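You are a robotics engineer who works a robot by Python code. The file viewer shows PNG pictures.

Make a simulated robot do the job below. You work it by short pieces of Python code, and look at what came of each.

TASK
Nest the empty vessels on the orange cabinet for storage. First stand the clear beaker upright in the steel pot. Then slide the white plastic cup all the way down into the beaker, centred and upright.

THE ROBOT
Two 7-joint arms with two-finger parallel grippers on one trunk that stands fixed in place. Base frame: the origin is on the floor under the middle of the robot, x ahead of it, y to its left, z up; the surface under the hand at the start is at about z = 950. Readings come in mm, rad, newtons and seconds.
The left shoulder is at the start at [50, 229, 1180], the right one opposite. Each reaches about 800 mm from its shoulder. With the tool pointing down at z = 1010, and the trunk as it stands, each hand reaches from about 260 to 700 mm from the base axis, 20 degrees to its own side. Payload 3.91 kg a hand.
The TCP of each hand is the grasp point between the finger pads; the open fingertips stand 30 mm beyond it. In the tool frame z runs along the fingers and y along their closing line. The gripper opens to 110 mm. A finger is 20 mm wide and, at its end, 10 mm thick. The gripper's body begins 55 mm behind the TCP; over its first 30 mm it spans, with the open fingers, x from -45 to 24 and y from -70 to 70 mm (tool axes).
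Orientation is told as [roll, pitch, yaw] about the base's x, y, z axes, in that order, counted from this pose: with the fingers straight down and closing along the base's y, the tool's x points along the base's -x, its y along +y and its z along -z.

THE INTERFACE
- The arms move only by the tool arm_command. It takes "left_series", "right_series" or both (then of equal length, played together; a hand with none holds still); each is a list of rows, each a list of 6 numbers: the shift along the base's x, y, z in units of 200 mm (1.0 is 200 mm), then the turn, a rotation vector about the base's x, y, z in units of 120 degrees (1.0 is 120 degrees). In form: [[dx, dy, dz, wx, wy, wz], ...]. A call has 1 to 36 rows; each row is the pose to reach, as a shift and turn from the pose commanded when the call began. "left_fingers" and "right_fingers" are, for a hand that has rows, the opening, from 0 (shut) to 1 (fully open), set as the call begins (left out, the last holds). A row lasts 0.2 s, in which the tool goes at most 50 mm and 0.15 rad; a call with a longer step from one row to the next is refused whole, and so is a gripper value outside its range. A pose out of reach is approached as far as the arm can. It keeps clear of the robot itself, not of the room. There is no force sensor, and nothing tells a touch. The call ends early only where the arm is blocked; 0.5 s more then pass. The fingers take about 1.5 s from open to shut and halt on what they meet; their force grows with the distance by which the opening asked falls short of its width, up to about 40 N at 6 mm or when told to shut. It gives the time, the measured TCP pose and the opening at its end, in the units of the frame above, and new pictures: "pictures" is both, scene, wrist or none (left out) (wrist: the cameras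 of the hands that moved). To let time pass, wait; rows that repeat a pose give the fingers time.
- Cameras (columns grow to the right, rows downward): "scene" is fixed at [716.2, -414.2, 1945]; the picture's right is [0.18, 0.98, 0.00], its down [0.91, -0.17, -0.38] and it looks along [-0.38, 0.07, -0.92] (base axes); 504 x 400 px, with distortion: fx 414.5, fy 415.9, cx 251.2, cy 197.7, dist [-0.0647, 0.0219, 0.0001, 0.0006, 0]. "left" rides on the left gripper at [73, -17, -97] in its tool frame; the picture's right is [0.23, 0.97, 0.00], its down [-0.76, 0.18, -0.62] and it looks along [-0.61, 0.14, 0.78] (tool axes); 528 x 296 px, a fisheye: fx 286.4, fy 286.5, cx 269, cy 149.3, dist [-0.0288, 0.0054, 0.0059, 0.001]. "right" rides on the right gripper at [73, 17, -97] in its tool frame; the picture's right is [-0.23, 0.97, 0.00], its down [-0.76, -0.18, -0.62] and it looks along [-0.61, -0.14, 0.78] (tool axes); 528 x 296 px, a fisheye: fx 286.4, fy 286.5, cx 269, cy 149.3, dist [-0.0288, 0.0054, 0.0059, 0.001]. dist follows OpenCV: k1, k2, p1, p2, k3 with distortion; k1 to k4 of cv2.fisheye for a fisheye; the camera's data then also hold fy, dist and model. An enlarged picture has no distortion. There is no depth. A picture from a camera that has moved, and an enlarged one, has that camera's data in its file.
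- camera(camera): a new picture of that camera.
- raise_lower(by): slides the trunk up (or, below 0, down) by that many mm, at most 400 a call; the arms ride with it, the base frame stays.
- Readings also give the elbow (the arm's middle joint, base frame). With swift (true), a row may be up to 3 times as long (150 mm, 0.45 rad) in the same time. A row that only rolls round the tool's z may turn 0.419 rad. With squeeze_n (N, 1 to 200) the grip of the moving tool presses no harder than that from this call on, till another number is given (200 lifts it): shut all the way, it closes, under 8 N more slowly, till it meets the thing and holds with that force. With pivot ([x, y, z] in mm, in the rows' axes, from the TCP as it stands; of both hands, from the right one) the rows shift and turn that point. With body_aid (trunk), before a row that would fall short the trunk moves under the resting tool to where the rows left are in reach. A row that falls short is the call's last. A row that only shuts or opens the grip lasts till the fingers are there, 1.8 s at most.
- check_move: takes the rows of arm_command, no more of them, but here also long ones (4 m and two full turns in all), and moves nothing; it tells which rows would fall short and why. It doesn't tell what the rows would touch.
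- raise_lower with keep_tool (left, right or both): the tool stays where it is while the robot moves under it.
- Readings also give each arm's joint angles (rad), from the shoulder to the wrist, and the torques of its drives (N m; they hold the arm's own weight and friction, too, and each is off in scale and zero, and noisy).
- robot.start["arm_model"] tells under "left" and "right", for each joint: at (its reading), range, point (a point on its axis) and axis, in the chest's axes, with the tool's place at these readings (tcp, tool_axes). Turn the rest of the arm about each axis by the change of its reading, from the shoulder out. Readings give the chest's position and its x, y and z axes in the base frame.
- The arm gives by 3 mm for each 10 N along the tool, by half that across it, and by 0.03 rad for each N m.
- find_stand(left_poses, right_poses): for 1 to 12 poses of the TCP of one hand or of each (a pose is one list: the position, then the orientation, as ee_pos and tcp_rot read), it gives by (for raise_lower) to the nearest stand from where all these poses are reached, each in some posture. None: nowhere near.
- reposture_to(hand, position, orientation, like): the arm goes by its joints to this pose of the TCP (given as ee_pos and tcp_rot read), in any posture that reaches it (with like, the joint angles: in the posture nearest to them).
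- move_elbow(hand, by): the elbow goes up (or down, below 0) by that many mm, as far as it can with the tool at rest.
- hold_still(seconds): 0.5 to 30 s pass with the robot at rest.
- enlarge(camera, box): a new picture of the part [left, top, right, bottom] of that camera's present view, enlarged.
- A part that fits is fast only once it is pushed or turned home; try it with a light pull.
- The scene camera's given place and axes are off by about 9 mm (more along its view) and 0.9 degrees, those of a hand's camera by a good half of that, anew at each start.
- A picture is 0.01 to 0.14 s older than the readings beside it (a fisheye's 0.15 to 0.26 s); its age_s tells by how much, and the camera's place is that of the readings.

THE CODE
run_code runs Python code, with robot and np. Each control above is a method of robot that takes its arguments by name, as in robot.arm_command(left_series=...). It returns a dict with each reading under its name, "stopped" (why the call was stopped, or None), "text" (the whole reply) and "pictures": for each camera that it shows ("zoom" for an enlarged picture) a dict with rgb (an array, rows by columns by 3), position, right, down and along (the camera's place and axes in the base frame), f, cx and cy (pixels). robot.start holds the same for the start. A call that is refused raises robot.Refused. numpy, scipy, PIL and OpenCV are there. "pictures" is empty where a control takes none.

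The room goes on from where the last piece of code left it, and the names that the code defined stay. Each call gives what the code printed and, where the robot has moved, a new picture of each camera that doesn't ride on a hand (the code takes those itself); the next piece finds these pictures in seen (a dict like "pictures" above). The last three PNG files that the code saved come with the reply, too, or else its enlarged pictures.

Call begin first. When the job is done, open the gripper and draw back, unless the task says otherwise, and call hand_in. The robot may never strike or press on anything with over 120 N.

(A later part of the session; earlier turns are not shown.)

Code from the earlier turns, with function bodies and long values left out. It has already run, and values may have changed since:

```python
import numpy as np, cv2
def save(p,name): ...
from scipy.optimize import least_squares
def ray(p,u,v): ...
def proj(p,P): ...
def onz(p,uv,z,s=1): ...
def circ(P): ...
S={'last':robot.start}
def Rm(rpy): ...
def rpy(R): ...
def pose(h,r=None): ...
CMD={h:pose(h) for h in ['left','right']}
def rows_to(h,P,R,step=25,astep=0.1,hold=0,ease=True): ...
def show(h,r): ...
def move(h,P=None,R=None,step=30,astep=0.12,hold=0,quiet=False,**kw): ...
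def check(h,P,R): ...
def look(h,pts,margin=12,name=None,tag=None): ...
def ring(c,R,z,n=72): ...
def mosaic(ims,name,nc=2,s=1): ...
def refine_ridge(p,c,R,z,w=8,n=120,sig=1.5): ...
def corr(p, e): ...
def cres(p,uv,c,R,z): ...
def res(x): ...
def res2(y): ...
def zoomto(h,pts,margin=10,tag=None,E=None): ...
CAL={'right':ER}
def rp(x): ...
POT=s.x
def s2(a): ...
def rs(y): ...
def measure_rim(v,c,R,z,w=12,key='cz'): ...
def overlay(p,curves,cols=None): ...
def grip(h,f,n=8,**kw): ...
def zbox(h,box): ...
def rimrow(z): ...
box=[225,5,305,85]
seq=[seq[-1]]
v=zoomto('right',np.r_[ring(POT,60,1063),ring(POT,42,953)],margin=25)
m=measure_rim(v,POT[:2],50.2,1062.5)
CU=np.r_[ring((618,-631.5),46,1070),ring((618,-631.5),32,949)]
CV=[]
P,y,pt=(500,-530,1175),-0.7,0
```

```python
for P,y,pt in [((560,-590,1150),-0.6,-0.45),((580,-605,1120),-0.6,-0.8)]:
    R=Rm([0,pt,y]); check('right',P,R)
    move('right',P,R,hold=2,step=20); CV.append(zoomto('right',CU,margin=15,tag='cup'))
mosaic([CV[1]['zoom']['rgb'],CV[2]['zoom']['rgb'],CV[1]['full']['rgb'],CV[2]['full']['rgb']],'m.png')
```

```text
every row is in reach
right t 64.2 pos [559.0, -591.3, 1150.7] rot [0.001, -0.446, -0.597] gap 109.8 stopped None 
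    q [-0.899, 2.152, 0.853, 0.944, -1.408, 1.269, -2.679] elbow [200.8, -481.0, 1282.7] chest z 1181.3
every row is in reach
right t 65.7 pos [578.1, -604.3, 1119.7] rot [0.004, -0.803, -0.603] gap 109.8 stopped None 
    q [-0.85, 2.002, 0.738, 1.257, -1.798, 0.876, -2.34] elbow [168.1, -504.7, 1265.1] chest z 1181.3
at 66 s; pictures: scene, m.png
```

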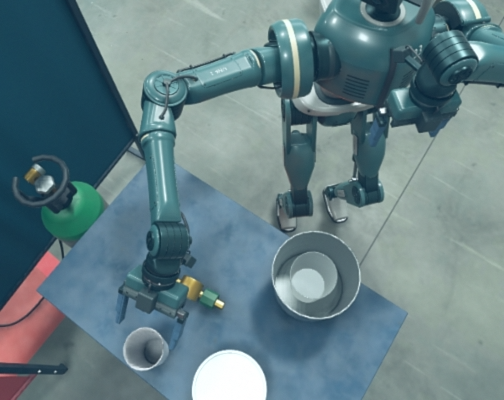

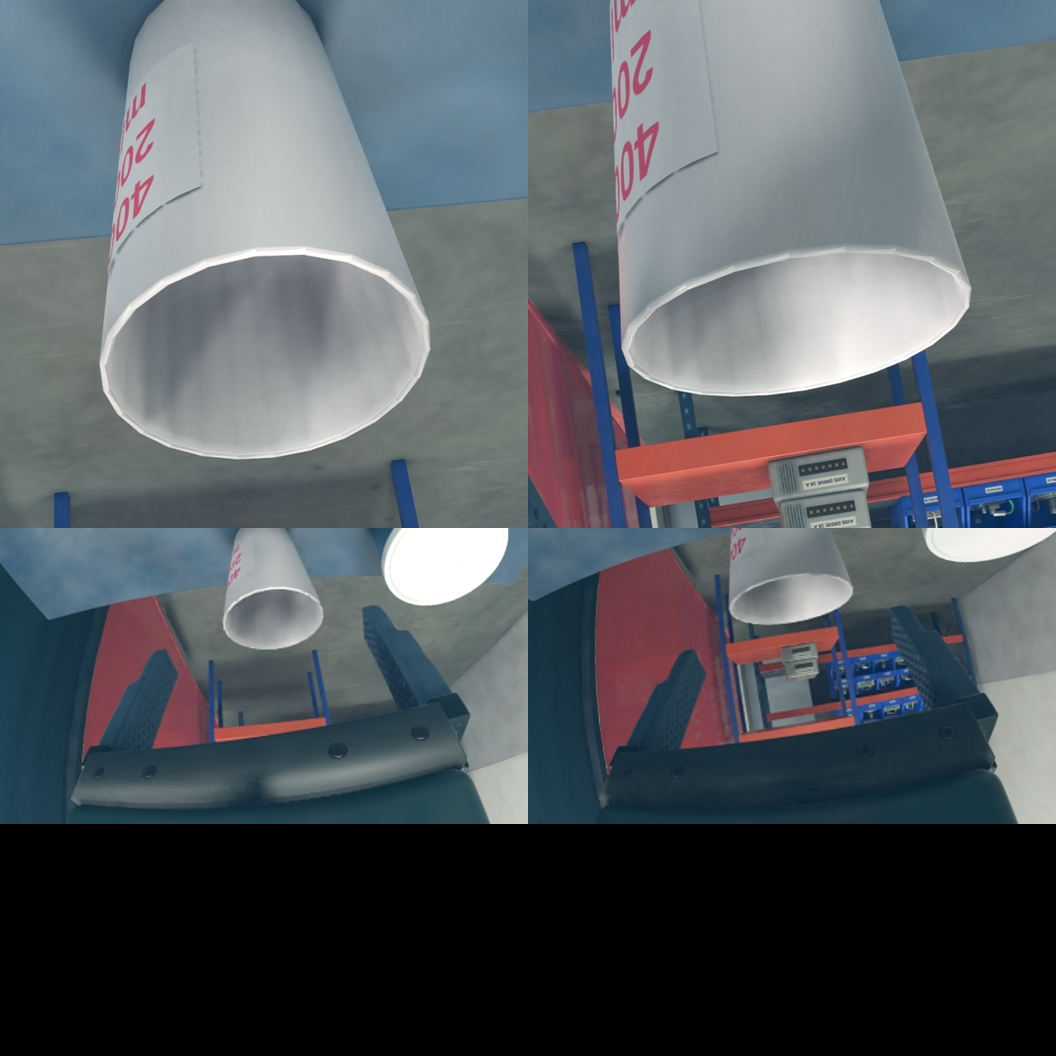

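```python
crim=[np.array([(127,345),(133,321),(151,296),(180,273),(215,257),(252,251),(291,253),(330,265),(363,283),(385,306),(395,331),(130,368)],float),
 np.array([(104,363),(110,336),(132,308),(166,282),(208,262),(256,251),(305,251),(350,260),(389,275),(415,297),(427,322),(426,348),(415,374),(395,399),(368,421),(335,439),(298,451),(260,457),(220,456),(182,449),(148,435),(121,414),(106,390)],float),
 np.array([(625,348),(632,328),(656,305),(692,284),(738,267),(790,255),(845,249),(893,251),(933,260),(958,274),(968,291),(967,308),(953,326),(930,343),(898,360),(860,375),(820,386),(778,392),(738,394),(700,391),(665,382),(638,367)],float)-[528,0]]
cbot=np.array([(235,68),(205,73),(180,88),(265,72),(290,86)],float)
def pres(p,uv,c,R,z):
    C=proj(p,ring(c,R,z,720)); return np.min(np.linalg.norm(uv[:,None]-C[None],axis=2),axis=1)
def rc(x):
    return np.concatenate([pres(v['cz'],q,x[:2],x[3],x[2]) for v,q in zip(CV,crim)]+[pres(CV[0]['cz'],cbot,x[:2],x[4],949)])
s=least_squares(rc,[618,-631.5,1070,41,29],diff_step=None,x_scale=1,jac='3-point'); print(s.x,np.sqrt(np.mean(s.fun**2)))
for v,q in zip(CV,crim):
    for z in (1066,1070,1074): print(z,circ(onz(v['cz'],q,z)))
CUPF=s.x.copy()
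mosaic([overlay(v['cz'],[ring(CUPF,CUPF[3],CUPF[2],36),ring(CUPF,CUPF[4],949,24)]) for v in CV],'m.png')
sc=corr(seen['scene'],CAL['scene'])
print('brass',onz(sc,[(153,270),(222,306)],965)); 
for z in (1020,1050,1080): print('tub',z,circ(onz(sc,[(229,349),(193,385),(267,388),(204,359),(256,361)],z)))
print('corners',onz(sc,[(157,152),(38,290),(408,313)],949))
```

```text
[ 614.6916 -627.8191 1068.2642   39.3      25.4795] 1.550324466881534
1066 (array([ 616.094 , -629.0598]), np.float64(39.79678569690217), np.float64(0.4332969212853231))
1070 (array([ 612.9934, -625.8959]), np.float64(39.037886843826726), np.float64(0.4250342304460829))
1074 (array([ 609.8927, -622.7319]), np.float64(38.278987990747), np.float64(0.4167715396068883))
1066 (array([ 616.8606, -630.0821]), np.float64(39.96589936709697), np.float64(0.4360649981980651))
1070 (array([ 612.9116, -626.6347]), np.float64(38.83397819202187), np.float64(0.4237146892351146))
1074 (array([ 608.9625, -623.1874]), np.float64(37.702057016956196), np.float64(0.41136438027215094))
1066 (array([ 619.2905, -631.5558]), np.float64(40.39548985695088), np.float64(0.4541341415180143))
1070 (array([ 611.5189, -624.7644]), np.float64(38.0441074501055), np.float64(0.42769943223514634))
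1074 (array([ 603.7473, -617.973 ]), np.float64(35.69272504327743), np.float64(0.40126472295228266))
brass [[ 432.5353 -616.9302  965.    ]
 [ 546.6887 -466.0678  965.    ]]
tub 1020 (array([ 721.9578, -474.395 ]), np.float64(76.37408696604183), np.float64(0.9770472335627363))
tub 1050 (array([ 721.4851, -472.4814]), np.float64(73.89614249451031), np.float64(0.9453470995642747))
tub 1080 (array([ 721.0124, -470.5678]), np.float64(71.41819802297937), np.float64(0.9136469655658113))
corners [[ 100.3098 -579.4817  949.    ]
 [ 427.0838 -905.3283  949.    ]
 [ 642.4476  -39.6158  949.    ]]
at 66 s; pictures: m.png
```

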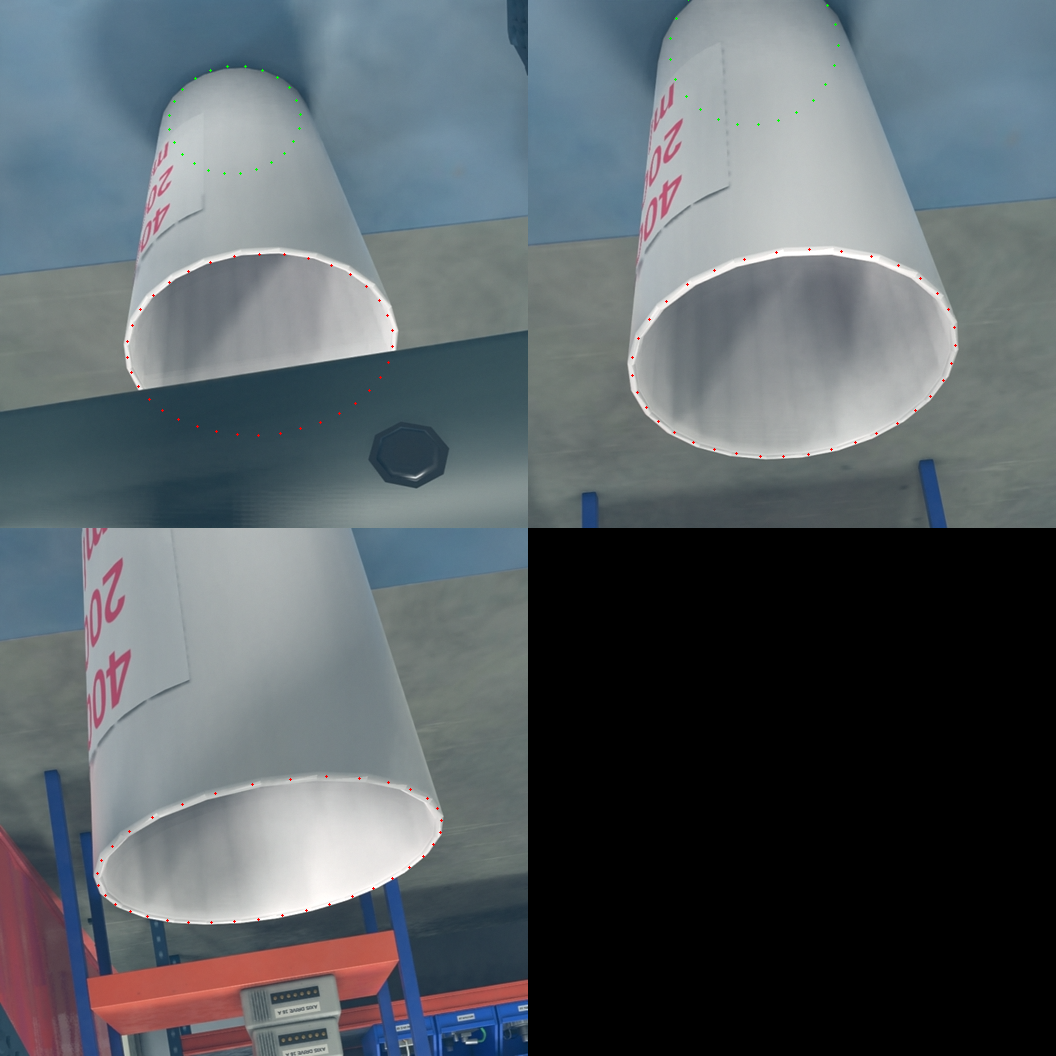

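```python
Rt=Rm([0,-0.8,-0.6]); G=np.array([615.2,-628.3,1063])
check('right',G,Rt); check('right',G+[0,0,90],Rt); check('right',[420,-450,1150],Rt); check('right',[420,-450,1063],Rt)
move('right',G-55*Rt[:,2],Rt,step=12,hold=2)
vs=zoomto('scene',CU,margin=20); print('scene',measure_rim(vs,(617,-630.5),41,1068))
v=zoomto('right',ring(G,50,1068),margin=20); print('wrist',measure_rim(v,G[:2],39.4,1068.3,w=8))
mosaic([overlay(v['cz'],[ring(G,39.4,1068.3,36)]),overlay(vs['cz'],[ring(G,39.4,1068.3,36)])],'m.png')
```

```text
every row is in reach
every row is in reach
every row is in reach
every row is in reach
right t 66.8 pos [583.1, -607.5, 1102.3] rot [0.004, -0.799, -0.603] gap 109.8 stopped None 
    q [-0.887, 2.009, 0.724, 1.246, -1.801, 0.833, -2.32] elbow [170.1, -504.2, 1258.8] chest z 1181.3
scene (array([ 618.7082, -630.2067,   39.9503]), 120, np.float64(0.2751455840148793))
wrist (array([ 610.5555, -624.7375,   35.8869]), 73, np.float64(0.2376984220038736))
at 67 s; pictures: scene, m.png
```

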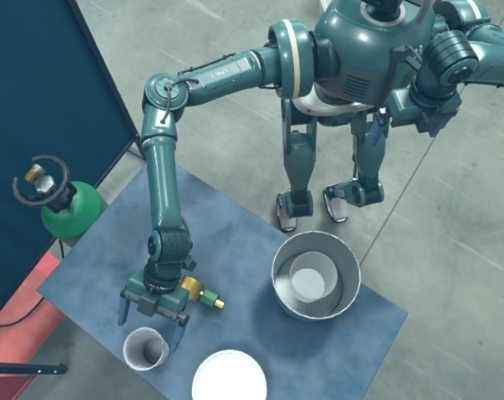

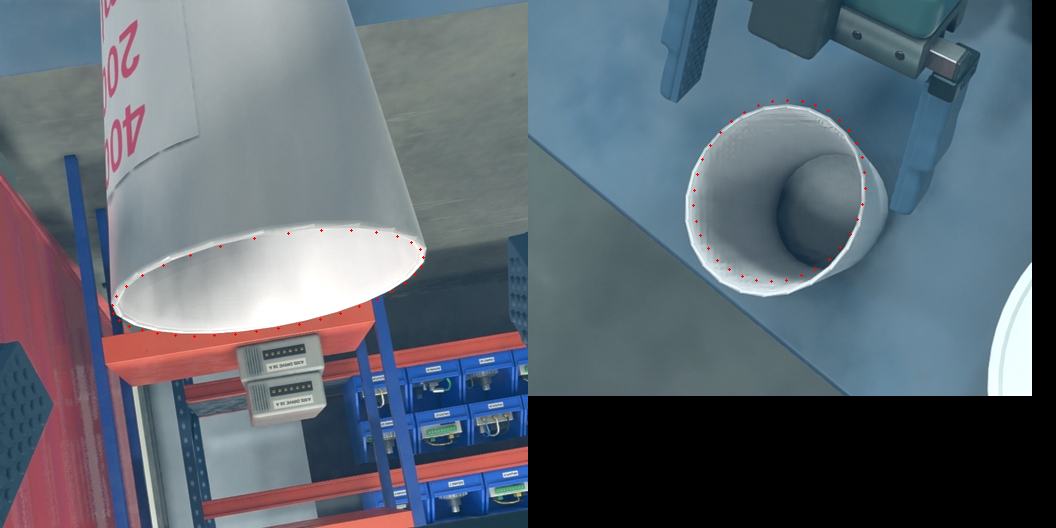

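```python
G=np.array([616.2,-629,1062.])
move('right',G,Rt,step=10,hold=2)
vs=zoomto('scene',CU,margin=20); m=measure_rim(vs,(618.7,-630.2),40,1068); print('scene',m)
v=zoomto('right',ring(G,60,1068),margin=20)
mosaic([overlay(v['cz'],[ring(G,39.5,1067.5,36)]),vs['zoom']['rgb']],'m.png')
```

```text
right t 69.1 pos [614.6, -629.6, 1062.7] rot [0.004, -0.799, -0.603] gap 109.8 stopped None 
    q [-1.033, 2.175, 0.579, 0.988, -1.513, 0.62, -2.436] elbow [220.3, -478.2, 1260.2] chest z 1178.1
scene (array([ 618.2993, -630.0457,   40.3235]), 96, np.float64(0.2958949615148221))
at 69 s; pictures: scene, m.png
```

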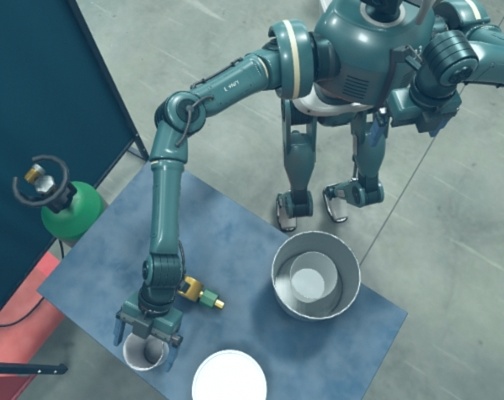

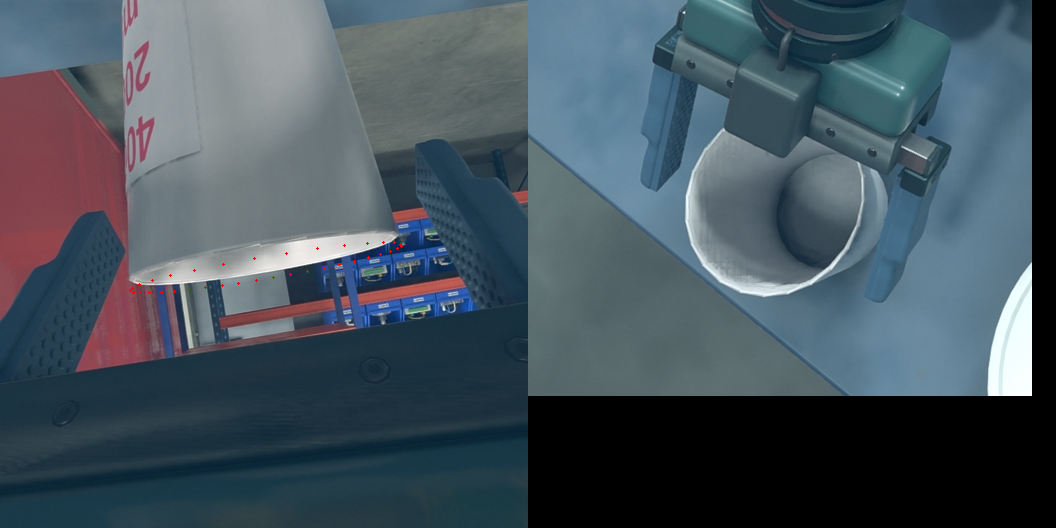

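```python
G=np.array([617,-629.2,1059.])
move('right',G,Rt,step=5,hold=1)
grip('right',0,n=8,squeeze_n=5)
v1=zoomto('right',ring(G,60,1066),margin=20); Gp=pose('right')[0]
move('right',G+[0,0,20],Rt,step=6,hold=2)
v2=zoomto('right',ring(G,60,1086),margin=20)
vs=zoomto('scene',CU,margin=20)
mosaic([v1['zoom']['rgb'],v2['zoom']['rgb'],vs['zoom']['rgb']],'m.png')
```

```text
right t 69.7 pos [615.9, -630.0, 1058.0] rot [0.004, -0.799, -0.603] gap 109.8 stopped None 
    q [-1.051, 2.18, 0.583, 0.976, -1.506, 0.613, -2.44] elbow [222.0, -475.9, 1257.2] chest z 1178.2
right t 73.5 pos [615.6, -630.1, 1060.1] rot [0.002, -0.799, -0.603] gap 81.1 stopped None 
    q [-1.049, 2.18, 0.583, 0.976, -1.506, 0.614, -2.44] elbow [222.0, -475.9, 1257.2] chest z 1178.2
right t 75.0 pos [616.2, -630.8, 1078.5] rot [0.004, -0.799, -0.603] gap 81.1 stopped None 
    q [-1.012, 2.185, 0.588, 0.969, -1.487, 0.651, -2.473] elbow [215.4, -476.2, 1264.2] chest z 1178.2
at 75 s; pictures: scene, m.png
```

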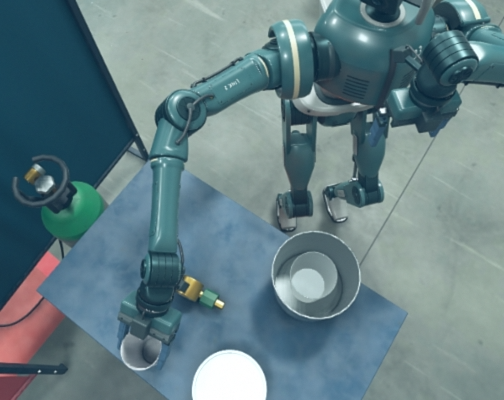

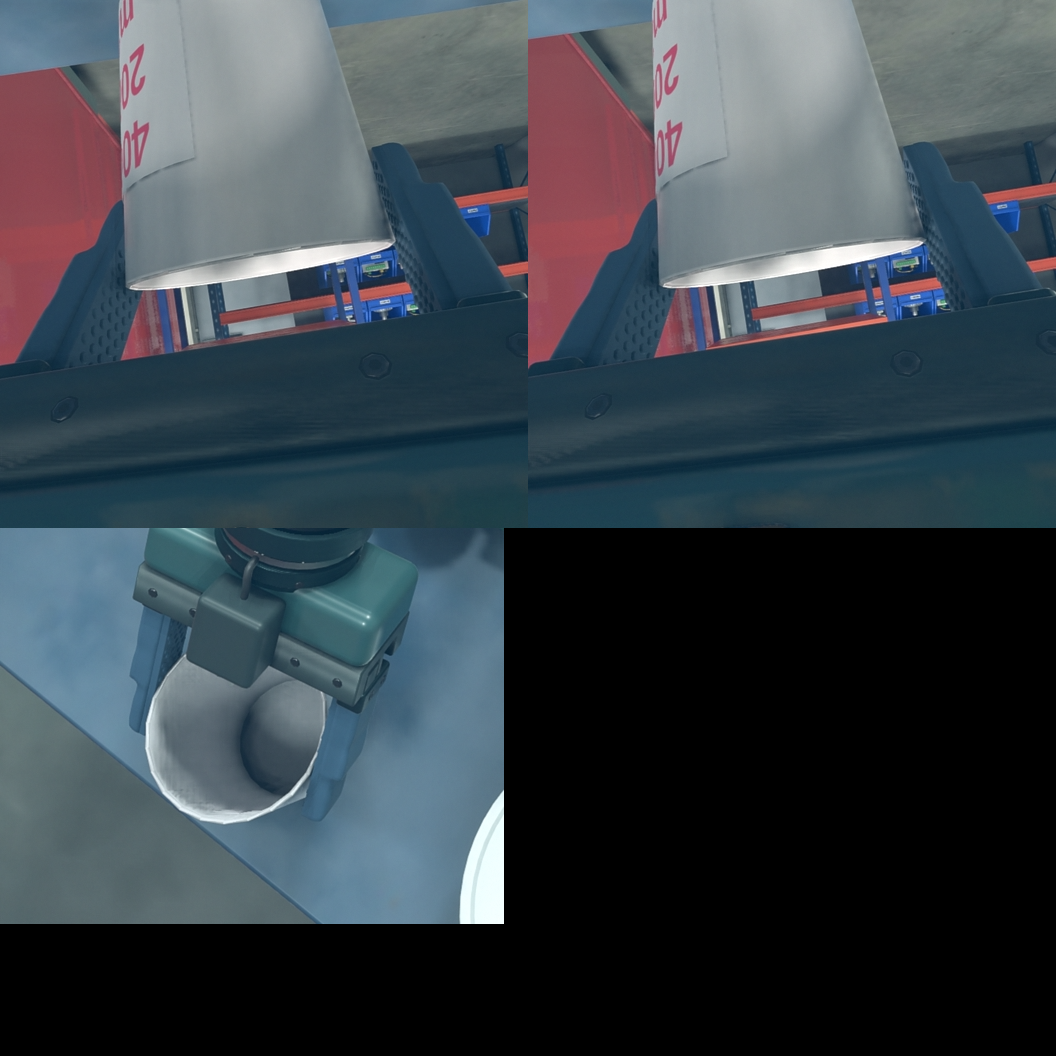

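```python
move('right',[610,-624,1150],Rt,step=15,quiet=True)
check('right',[420,-450,1150],Rt)
move('right',[420,-450,1150],Rt,step=18,quiet=True)
move('right',[420,-450,1075],Rt,step=15,hold=2)
P,R=pose('right')
v2=zoomto('right',ring(P,60,P[2]+7),margin=20)
vs=zoomto('scene',np.r_[ring(P,90,1150),ring(P,90,949)],margin=10)
vl=robot.camera(camera='left')['pictures']['left']
mosaic([v2['zoom']['rgb'],vs['zoom']['rgb'],vl['rgb']],'m.png')
```

```text
every row is in reach
right t 83.6 pos [420.3, -452.2, 1073.9] rot [0.004, -0.799, -0.603] gap 81.1 stopped None 
    q [-0.101, 1.405, 0.286, 2.258, -2.335, 1.522, -1.965] elbow [65.0, -535.6, 1134.1] chest z 1178.6
at 84 s; pictures: scene, m.png
```

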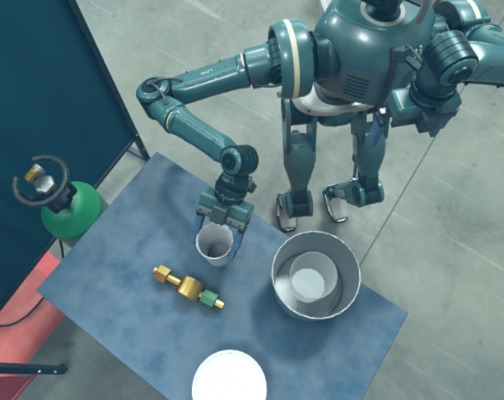

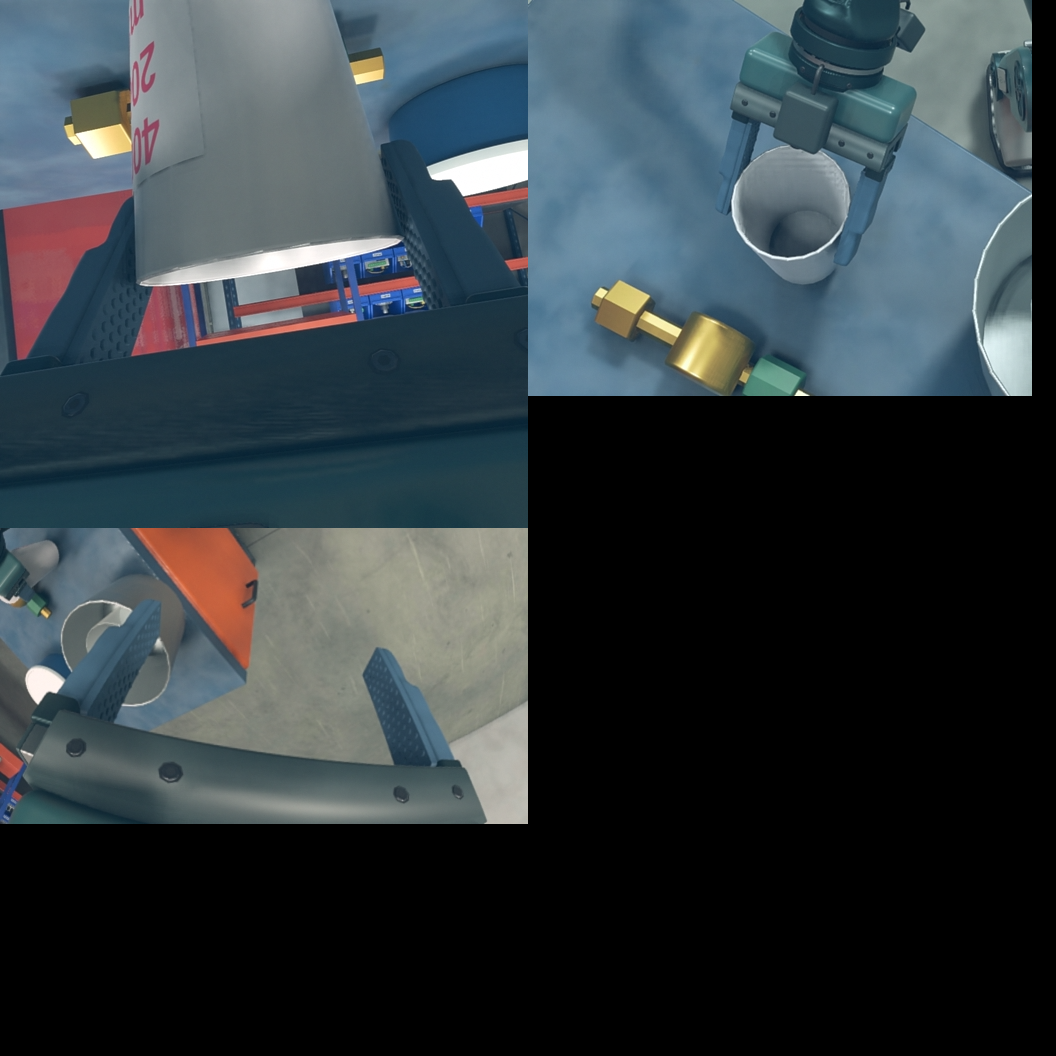

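```python
move('right',[420,-450,1062],Rt,step=5,hold=1)
r=move('right',[420,-450,1058],Rt,step=2,hold=2); print(r['right_joint torques'])
va=zoomto('right',ring((420,-451),60,1066),margin=20)
grip('right',1,n=6)
vb=zoomto('right',ring((420,-451),60,1066),margin=20)
mosaic([va['zoom']['rgb'],vb['zoom']['rgb']],'m.png')
move('right',np.array([420,-450,1058])-40*Rt[:,2]+[0,0,10],Rt,step=12,quiet=True)
move('right',[400,-437,1140],Rt,step=20,quiet=True)
Rv=Rm([0,0,-0.8]); check('right',[410,-440,1135],Rv)
```

```text
right t 84.9 pos [421.4, -450.9, 1061.7] rot [0.004, -0.799, -0.603] gap 81.1 stopped None 
    q [-0.122, 1.388, 0.265, 2.26, -2.374, 1.503, -1.953] elbow [65.2, -534.1, 1126.2] chest z 1178.6
right t 85.9 pos [421.9, -450.5, 1059.2] rot [0.003, -0.802, -0.601] gap 81.1 stopped None 
    q [-0.124, 1.386, 0.264, 2.26, -2.381, 1.499, -1.953] elbow [63.4, -536.9, 1127.7] chest z 1178.6
[4.85, 9.47, 5.06, 1.67, -0.36, -0.03, 0.05]
right t 87.7 pos [421.2, -450.9, 1059.1] rot [0.003, -0.802, -0.601] gap 110.4 stopped None 
    q [-0.126, 1.384, 0.262, 2.262, -2.384, 1.499, -1.951] elbow [63.4, -536.9, 1127.7] chest z 1178.6
every row is in reach
at 91 s; pictures: scene, m.png
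```

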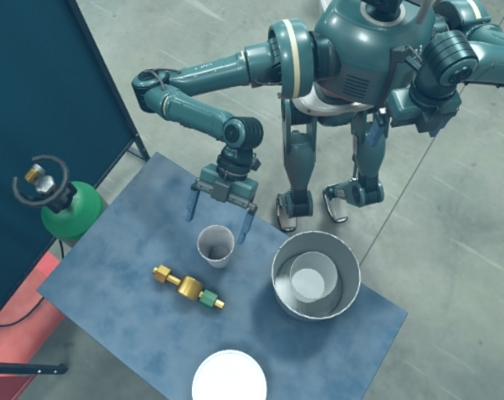

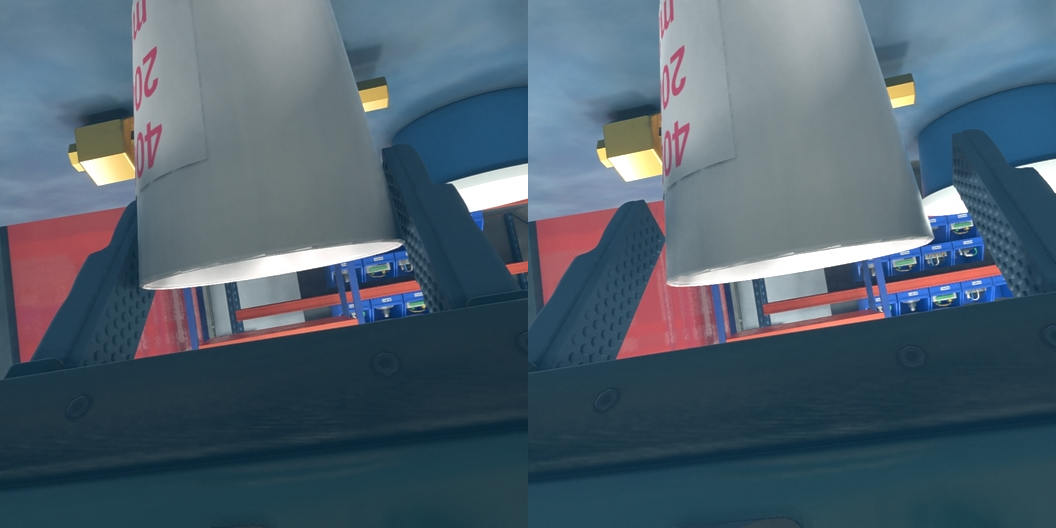

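```python
CU=np.r_[ring((421,-451),45,1066),ring((421,-451),30,949)]
CW=[]
move('right',[395,-425,1135],Rv,step=20,astep=0.1,hold=2); CW.append(zoomto('right',CU,margin=12))
move('right',[421,-451,1108],Rv,step=12,hold=2); CW.append(zoomto('right',CU,margin=12))
ims=[]
for v in CW:
    for z in (1063,1066,1069): print(z,measure_rim(v,(421,-451),40,z))
    m=measure_rim(v,(421,-451),40,1066)[0]
    ims.append(overlay(v['cz'],[ring(m,m[2],1066,36),ring(m,28,949,24)]))
mosaic(ims,'m.png')
```

```text
right t 93.6 pos [394.3, -425.7, 1134.9] rot [-0.003, 0.001, -0.801] gap 110.4 stopped None 
    q [-0.309, 1.977, 0.471, 1.749, -1.166, 1.63, -1.995] elbow [104.3, -511.4, 1300.7] chest z 1178.6
right t 95.3 pos [421.1, -452.3, 1109.0] rot [-0.003, 0.001, -0.801] gap 110.4 stopped None 
    q [-0.433, 2.009, 0.466, 1.625, -1.178, 1.545, -2.1] elbow [127.4, -506.9, 1300.5] chest z 1178.6
1063 (array([ 424.0094, -455.3045,   40.683 ]), 119, np.float64(0.21176196291310845))
1066 (array([ 422.8102, -453.6045,   39.9865]), 119, np.float64(0.2085791087802633))
1069 (array([ 421.6231, -451.8958,   39.2785]), 119, np.float64(0.20601868822325997))
1063 (array([ 423.8927, -452.2933,   40.3122]), 119, np.float64(0.21892638852796864))
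1066 (array([ 423.0158, -450.8271,   39.4942]), 119, np.float64(0.21900636528422268))
1069 (array([ 422.1527, -449.352 ,   38.6686]), 119, np.float64(0.20620651935845302))
at 95 s; pictures: scene, m.png
```

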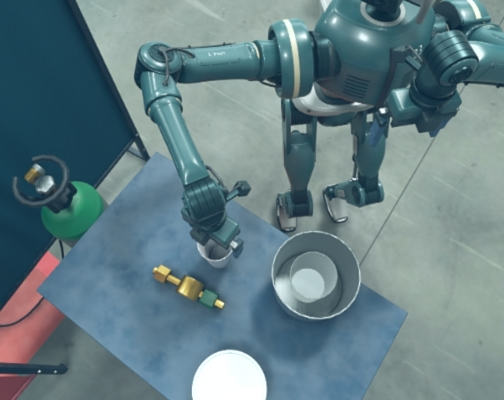

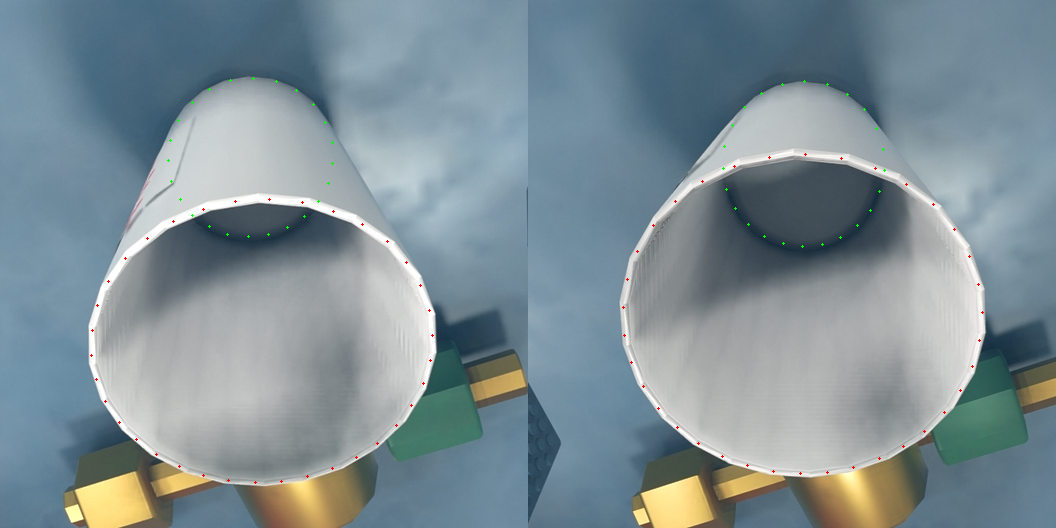

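```python
v=CW[1]; m=measure_rim(v,(423,-451),40,1065.5)[0]; off_=m[:2]-v['pose'][0][:2]; print(off_)
T=np.r_[CMD['right'][0][:2]+off_,1088]
move('right',T,Rv,step=6,hold=2)
def rim_in_tool(v,c,R,z,Rknown):
    # pick z so the radius matches; return the centre in the tool frame
    zs=np.array([z-2,z+2]); ms=[measure_rim(v,c,R,zz)[0] for zz in zs]
    t=(Rknown-ms[0][2])/(ms[1][2]-ms[0][2]); C=np.r_[ms[0][:2]+t*(ms[1][:2]-ms[0][:2]),zs[0]+t*4]
    P,Rr=v['pose']; return C,Rr.T@(C-P)
va=zoomto('right',CU,margin=25); print(rim_in_tool(va,(423,-451),40,1065.5,39.7))
grip('right',0,n=8,squeeze_n=5)
vb=zoomto('right',CU,margin=25); print(rim_in_tool(vb,(423,-451),40,1065.5,39.7))
mosaic([va['zoom']['rgb'],vb['zoom']['rgb']],'m.png')
```

```text
[2.0667 1.2349]
right t 97.0 pos [421.2, -451.4, 1087.4] rot [-0.001, 0.001, -0.801] gap 110.4 stopped None 
    q [-0.464, 1.997, 0.449, 1.649, -1.197, 1.492, -2.087] elbow [128.0, -510.2, 1295.6] chest z 1178.6
(array([ 423.5145, -452.2323, 1065.4775]), array([-2.2304,  1.1045, 21.9192]))
right t 100.8 pos [421.4, -451.2, 1087.9] rot [-0.001, 0.001, -0.801] gap 81.3 stopped None 
    q [-0.476, 1.99, 0.475, 1.646, -1.204, 1.508, -2.084] elbow [128.6, -510.8, 1292.8] chest z 1178.7
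(array([ 423.9057, -452.8455, 1066.7375]), array([-2.9466,  0.6752, 21.1589]))
at 101 s; pictures: scene, m.png
```

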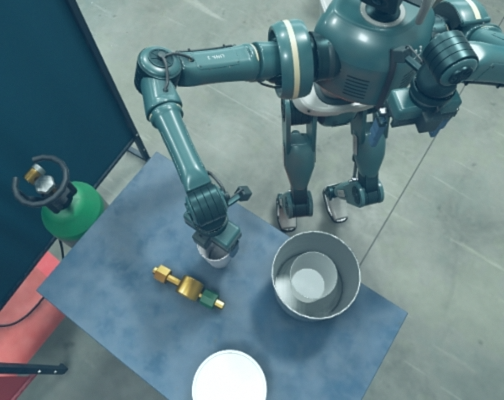

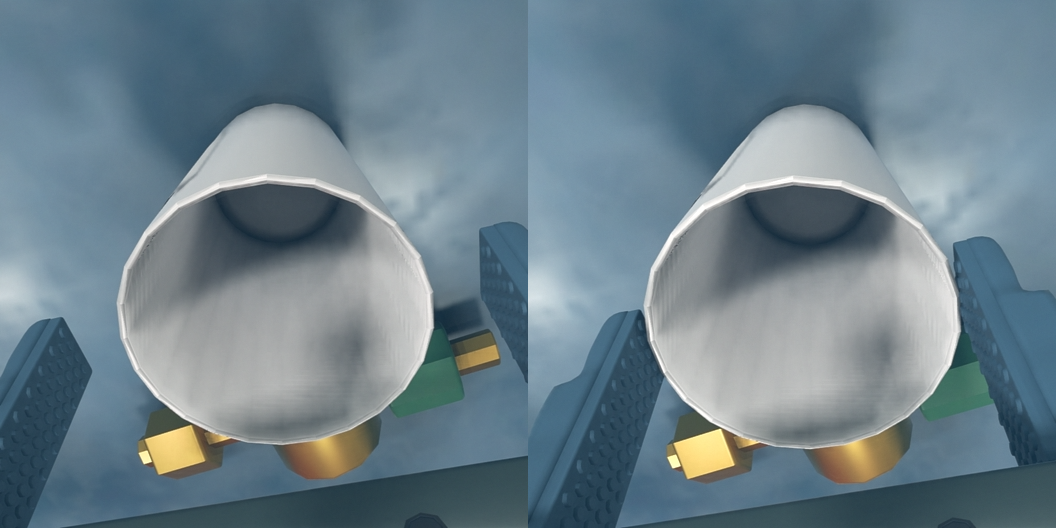

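```python
move('right',T+[0,0,15],Rv,step=5,hold=3)
def heldview():
    P,R=pose('right'); C=P+R@np.array([-2.5,0.7,21.5])
    v=zoomto('right',np.r_[ring(C,45,C[2]),ring(C,30,C[2]-116.5)],margin=25)
    return v,rim_in_tool(v,C[:2],39.7,C[2],39.7)
vc,(C,ct)=heldview(); print(C,ct)
mosaic([vb['zoom']['rgb'],overlay(vc['cz'],[ring(C,39.7,C[2],36),ring(C,28,C[2]-116.5,24)])],'m.png')
check('right',[423,-450,1222],Rv); check('right',[535,-255,1222],Rv)
```

```text
right t 102.5 pos [423.0, -450.8, 1103.0] rot [-0.001, 0.001, -0.801] gap 81.3 stopped None 
    q [-0.459, 2.005, 0.483, 1.627, -1.185, 1.538, -2.093] elbow [125.6, -508.9, 1294.6] chest z 1178.7
[ 423.8045 -451.2519 1080.144 ] [-0.9072  0.286  22.8548]
every row is in reach
every row is in reach
at 103 s; pictures: scene, m.png
```

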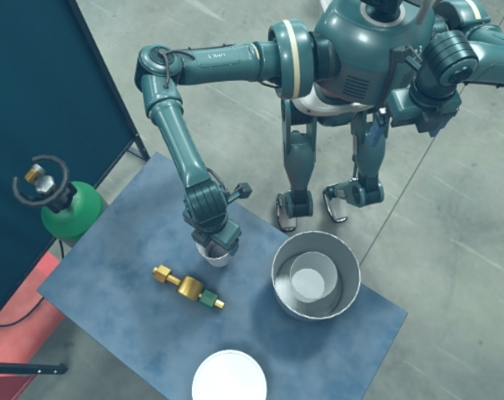

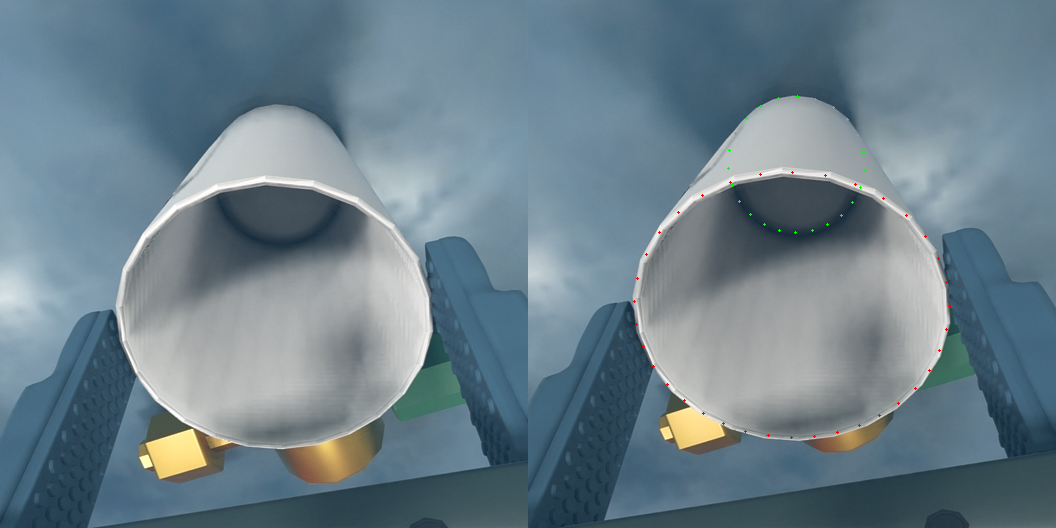

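```python
BOX=[190,10,340,160]
ref=zbox('right',BOX)
move('right',[423,-450,1180],Rv,step=15,quiet=True)
r=robot.raise_lower(by=50); S['last']=r; show('right',r); show('left',r)
for h in CMD: CMD[h]=(CMD[h][0]+[0,0,50],CMD[h][1])
move('right',[423,-450,1245],Rv,step=10,hold=1)
check('right',[535,-255,1245],Rv); check('right',[535,-255,1095],Rv)
z=zbox('right',BOX)
mosaic([ref['rgb'],z['rgb']],'m.png')
```

```text
right t 105.6 pos [422.3, -450.7, 1229.1] rot [-0.001, 0.001, -0.801] gap 81.3 stopped None 
    q [-0.393, 2.089, 0.55, 1.504, -1.1, 1.695, -2.136] elbow [128.1, -492.6, 1373.2] chest z 1229.6
left t 105.6 pos [347.6, -62.3, 1342.6] rot [-0.003, -0.001, 0.002] gap 110.0 stopped None 
    q [2.164, -0.005, -1.283, 1.271, -1.042, 1.967, -1.667] elbow [306.6, 208.8, 1408.2] chest z 1229.6
right t 106.5 pos [421.2, -451.0, 1245.1] rot [-0.001, 0.001, -0.801] gap 81.3 stopped None 
    q [-0.382, 2.112, 0.56, 1.473, -1.08, 1.723, -2.15] elbow [131.3, -488.3, 1378.1] chest z 1229.6
every row is in reach
every row is in reach
at 107 s; pictures: scene, m.png
```

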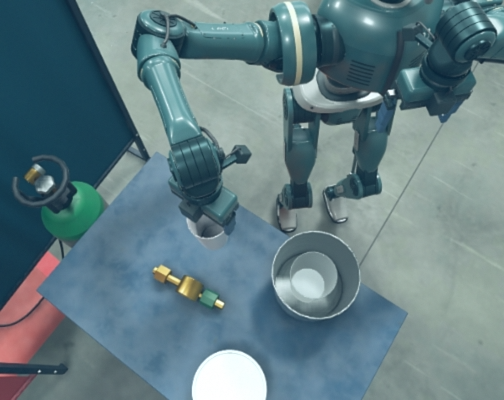

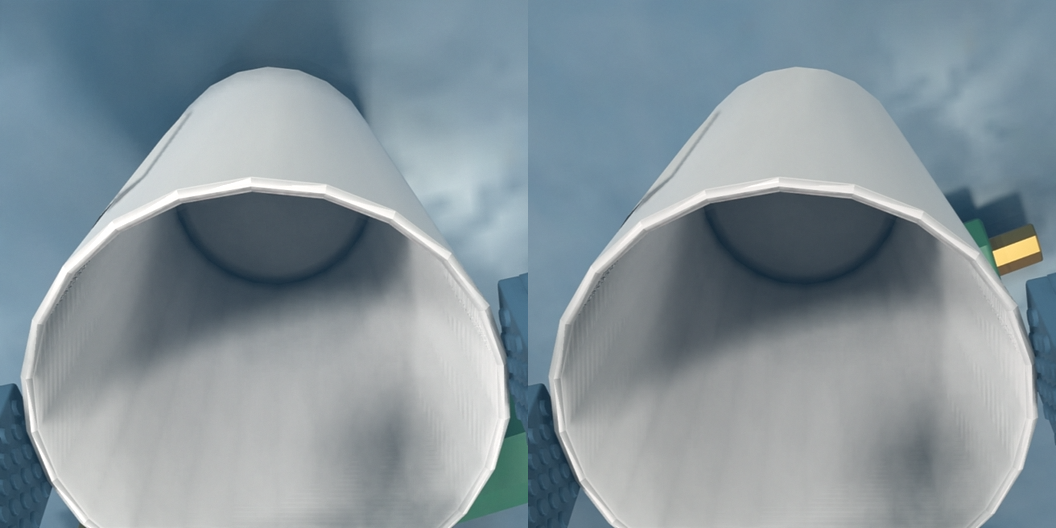

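```python
vs=zoomto('scene',np.r_[ring(POT,100,1080),ring(POT,90,949)],margin=4)
print('pot',measure_rim(vs,POT[:2],92.7,1078.6,w=6)); mb=measure_rim(vs,(534.5,-255.5),50.2,1062.5,w=6); print('beaker',mb)
BS=mb[0].copy()
move('right',[534,-255,1245],Rv,step=16,quiet=True)
move('right',[534,-255,1210],Rv,step=12,hold=3)
v=zoomto('right',np.r_[ring((535,-255),60,1063),ring((535,-255),45,1185),ring((535,-255),42,953)],margin=10)
P,R=pose('right'); C=P+R@np.array([-1.8,0.6,22])
mosaic([overlay(vs['cz'],[ring(BS,BS[2],1062.5,36)]),overlay(v['cz'],[ring((534.5,-255.5),50.2,1062.5,36),ring(C,28,C[2]-116.5,24),ring(POT,92.7,1078.6,48)])],'m.png',2,1.4)
```

```text
pot (array([ 534.4747, -254.017 ,   92.7537]), 115, np.float64(0.1890413123325203))
beaker (array([ 533.0678, -257.2337,   49.3431]), 86, np.float64(0.1690314368880692))
right t 112.9 pos [532.8, -254.7, 1211.7] rot [-0.001, 0.001, -0.801] gap 81.3 stopped None 
    q [-0.922, 2.536, 1.025, 1.278, -1.035, 1.6, -1.806] elbow [266.0, -395.0, 1383.4] chest z 1230.1
at 113 s; pictures: scene, m.png
```

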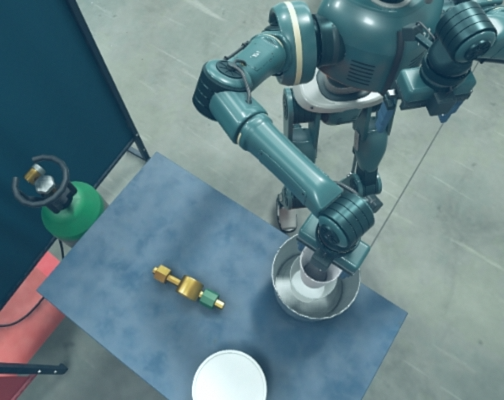

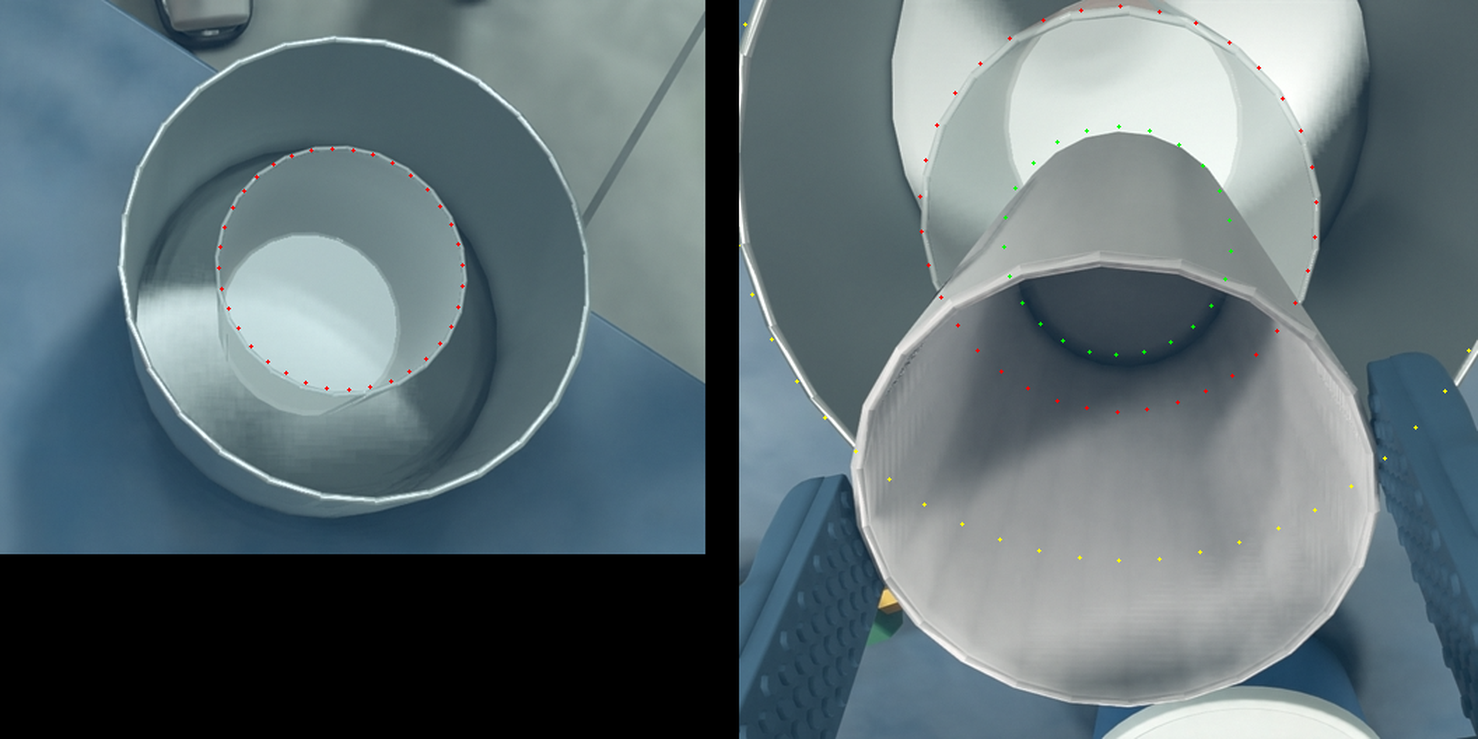

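```python
z=zbox('right',BOX)
move('right',[533.5,-255,1115],Rv,step=10,hold=3)
v=zoomto('right',np.r_[ring((535,-255),60,1063),ring((535,-255),45,1095)],margin=10)
P,R=pose('right'); C=P+R@np.array([-2.2,0.6,22])
mb=measure_rim(v,(534.5,-256.3),50.2,1062.5,w=8); print('beaker',mb,'cup',C)
z2=zbox('right',BOX)
mosaic([ref['rgb'],z['rgb'],z2['rgb']],'z.png',3,0.8)
mosaic([v['zoom']['rgb'],overlay(v['cz'],[ring(mb[0],mb[0][2],1062.5,36),ring(C,39.7,C[2],36)])],'m.png',2,1.4)
```

```text
right t 116.6 pos [533.1, -255.6, 1116.3] rot [-0.001, 0.001, -0.801] gap 81.3 stopped None 
    q [-1.044, 2.482, 0.969, 1.419, -1.121, 1.398, -1.747] elbow [276.9, -404.5, 1347.8] chest z 1229.9
beaker (array([ 532.2581, -256.0234,   49.4714]), 48, np.float64(0.20239369950543562)) cup [ 535.0309 -256.7616 1094.2972]
at 117 s; pictures: scene, z.png, m.png
```

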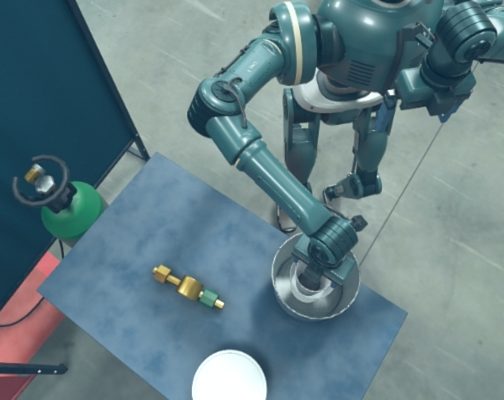

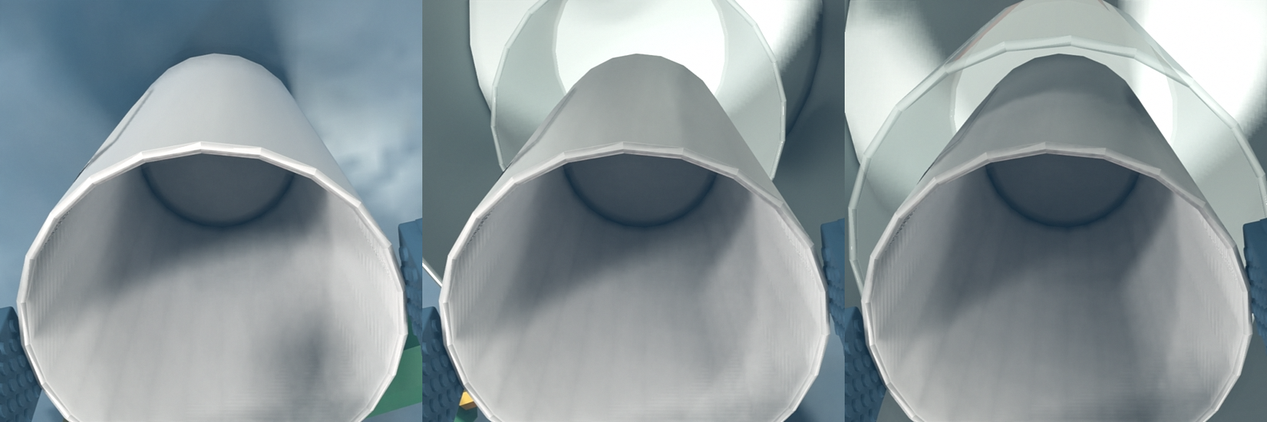

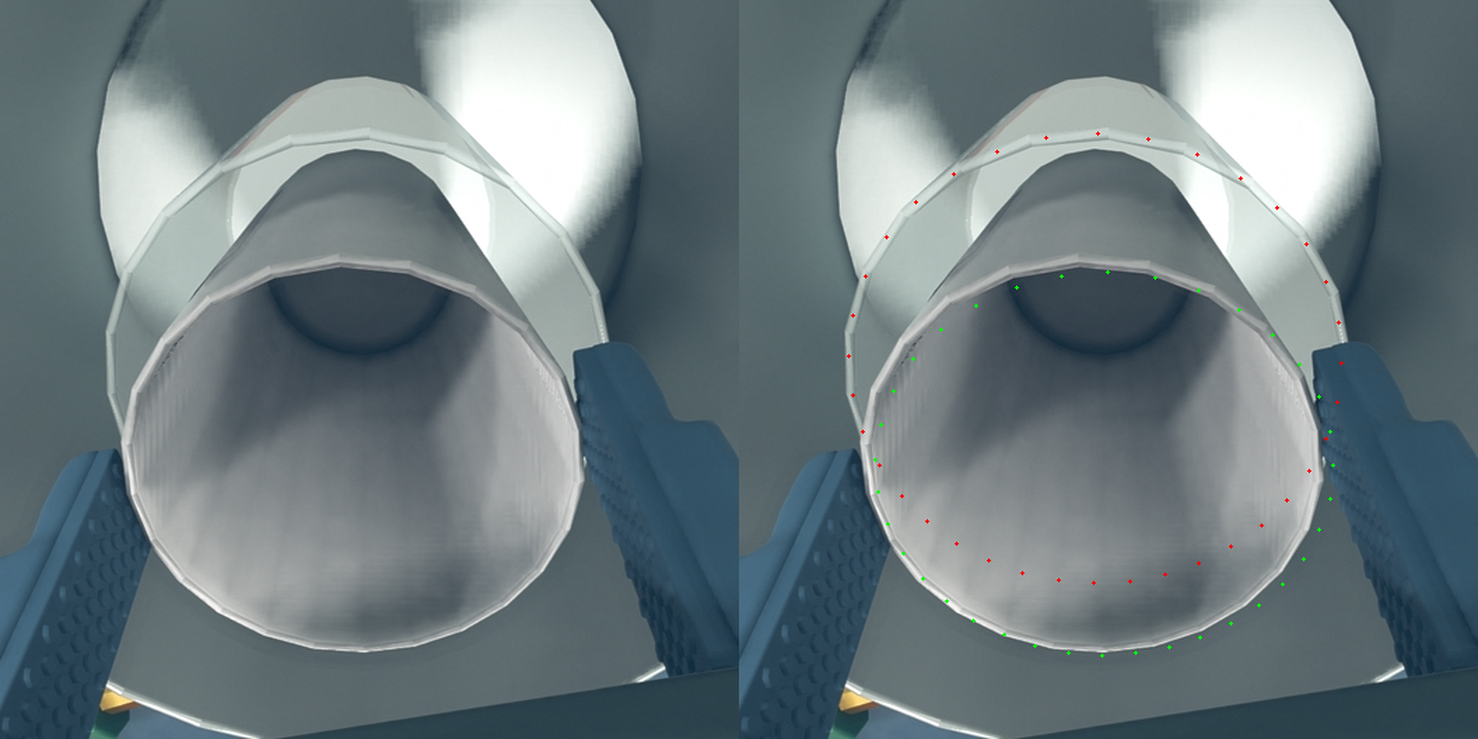

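```python
def s14(a): return (np.array(a,float)+.5)/1.4-.5
cr=s14([(341,262),(408,266),(471,289),(523,326),(560,374),(578,428),(581,482),(568,533),(544,577),(510,611),(469,636),(423,649),(371,650),(318,645),(266,632),(217,609),(175,577),(145,537),(129,492),(127,444),(138,394),(168,345),(213,302),(272,273)])
br=s14([(369,133),(443,146),(511,183),(563,236),(596,297),(293,140),(222,168),(164,215),(125,273),(110,333),(113,393)])
for zz in (1092,1094,1096): print('cup',zz,circ(onz(v['cz'],cr,zz)))
for zz in (1060,1062,1064): print('beaker',zz,circ(onz(v['cz'],br,zz)))
cf=s14([(357,149),(402,155),(439,179),(316,162),(283,192)])
bf=s14([(367,77),(408,83),(446,104),(326,81),(288,96)])
for zz in (975,978,981): print('cup foot',zz,circ(onz(v['cz'],cf,zz)))
for zz in (950,953,956): print('beaker foot',zz,circ(onz(v['cz'],bf,zz)))
print(v['cz']['position'],v['pose'][0]+v['pose'][1]@np.array([73,17,-97]),v['zoom']['position'])
```

```text
cup 1092 (array([ 534.0767, -258.0176]), np.float64(40.68779541418983), np.float64(0.7476951989482324))
cup 1094 (array([ 533.407 , -256.8293]), np.float64(40.03748829707599), np.float64(0.7357448953162437))
cup 1096 (array([ 532.7372, -255.6409]), np.float64(39.387181179947746), np.float64(0.7237945916842642))
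beaker 1060 (array([ 533.1089, -257.1962]), np.float64(50.55908293982795), np.float64(0.12942241229551857))
beaker 1062 (array([ 532.5879, -256.2603]), np.float64(49.91556780960313), np.float64(0.12777512607790786))
beaker 1064 (array([ 532.0669, -255.3245]), np.float64(49.27205267938134), np.float64(0.12612783986028422))
cup foot 975 (array([ 534.8781, -256.8982]), np.float64(29.115295330763026), np.float64(0.006256715324297339))
cup foot 978 (array([ 534.349 , -255.9909]), np.float64(28.754561800200367), np.float64(0.006179195691297423))
cup foot 981 (array([ 533.8199, -255.0835]), np.float64(28.39382826963058), np.float64(0.006101676058294607))
beaker foot 950 (array([ 535.3744, -260.669 ]), np.float64(45.52585457307175), np.float64(0.14083770902156875))
beaker foot 953 (array([ 534.8892, -259.8042]), np.float64(45.014584886290436), np.float64(0.13925605718732487))
beaker foot 956 (array([ 534.4041, -258.9394]), np.float64(44.50331519943768), np.float64(0.13767440535330436))
[ 492.1747 -183.6672 1217.1341] [ 494.6369 -191.3525 1213.3559] [ 491.4 -190.5 1212.9]
at 117 s; pictures: none, as the robot has not moved
```

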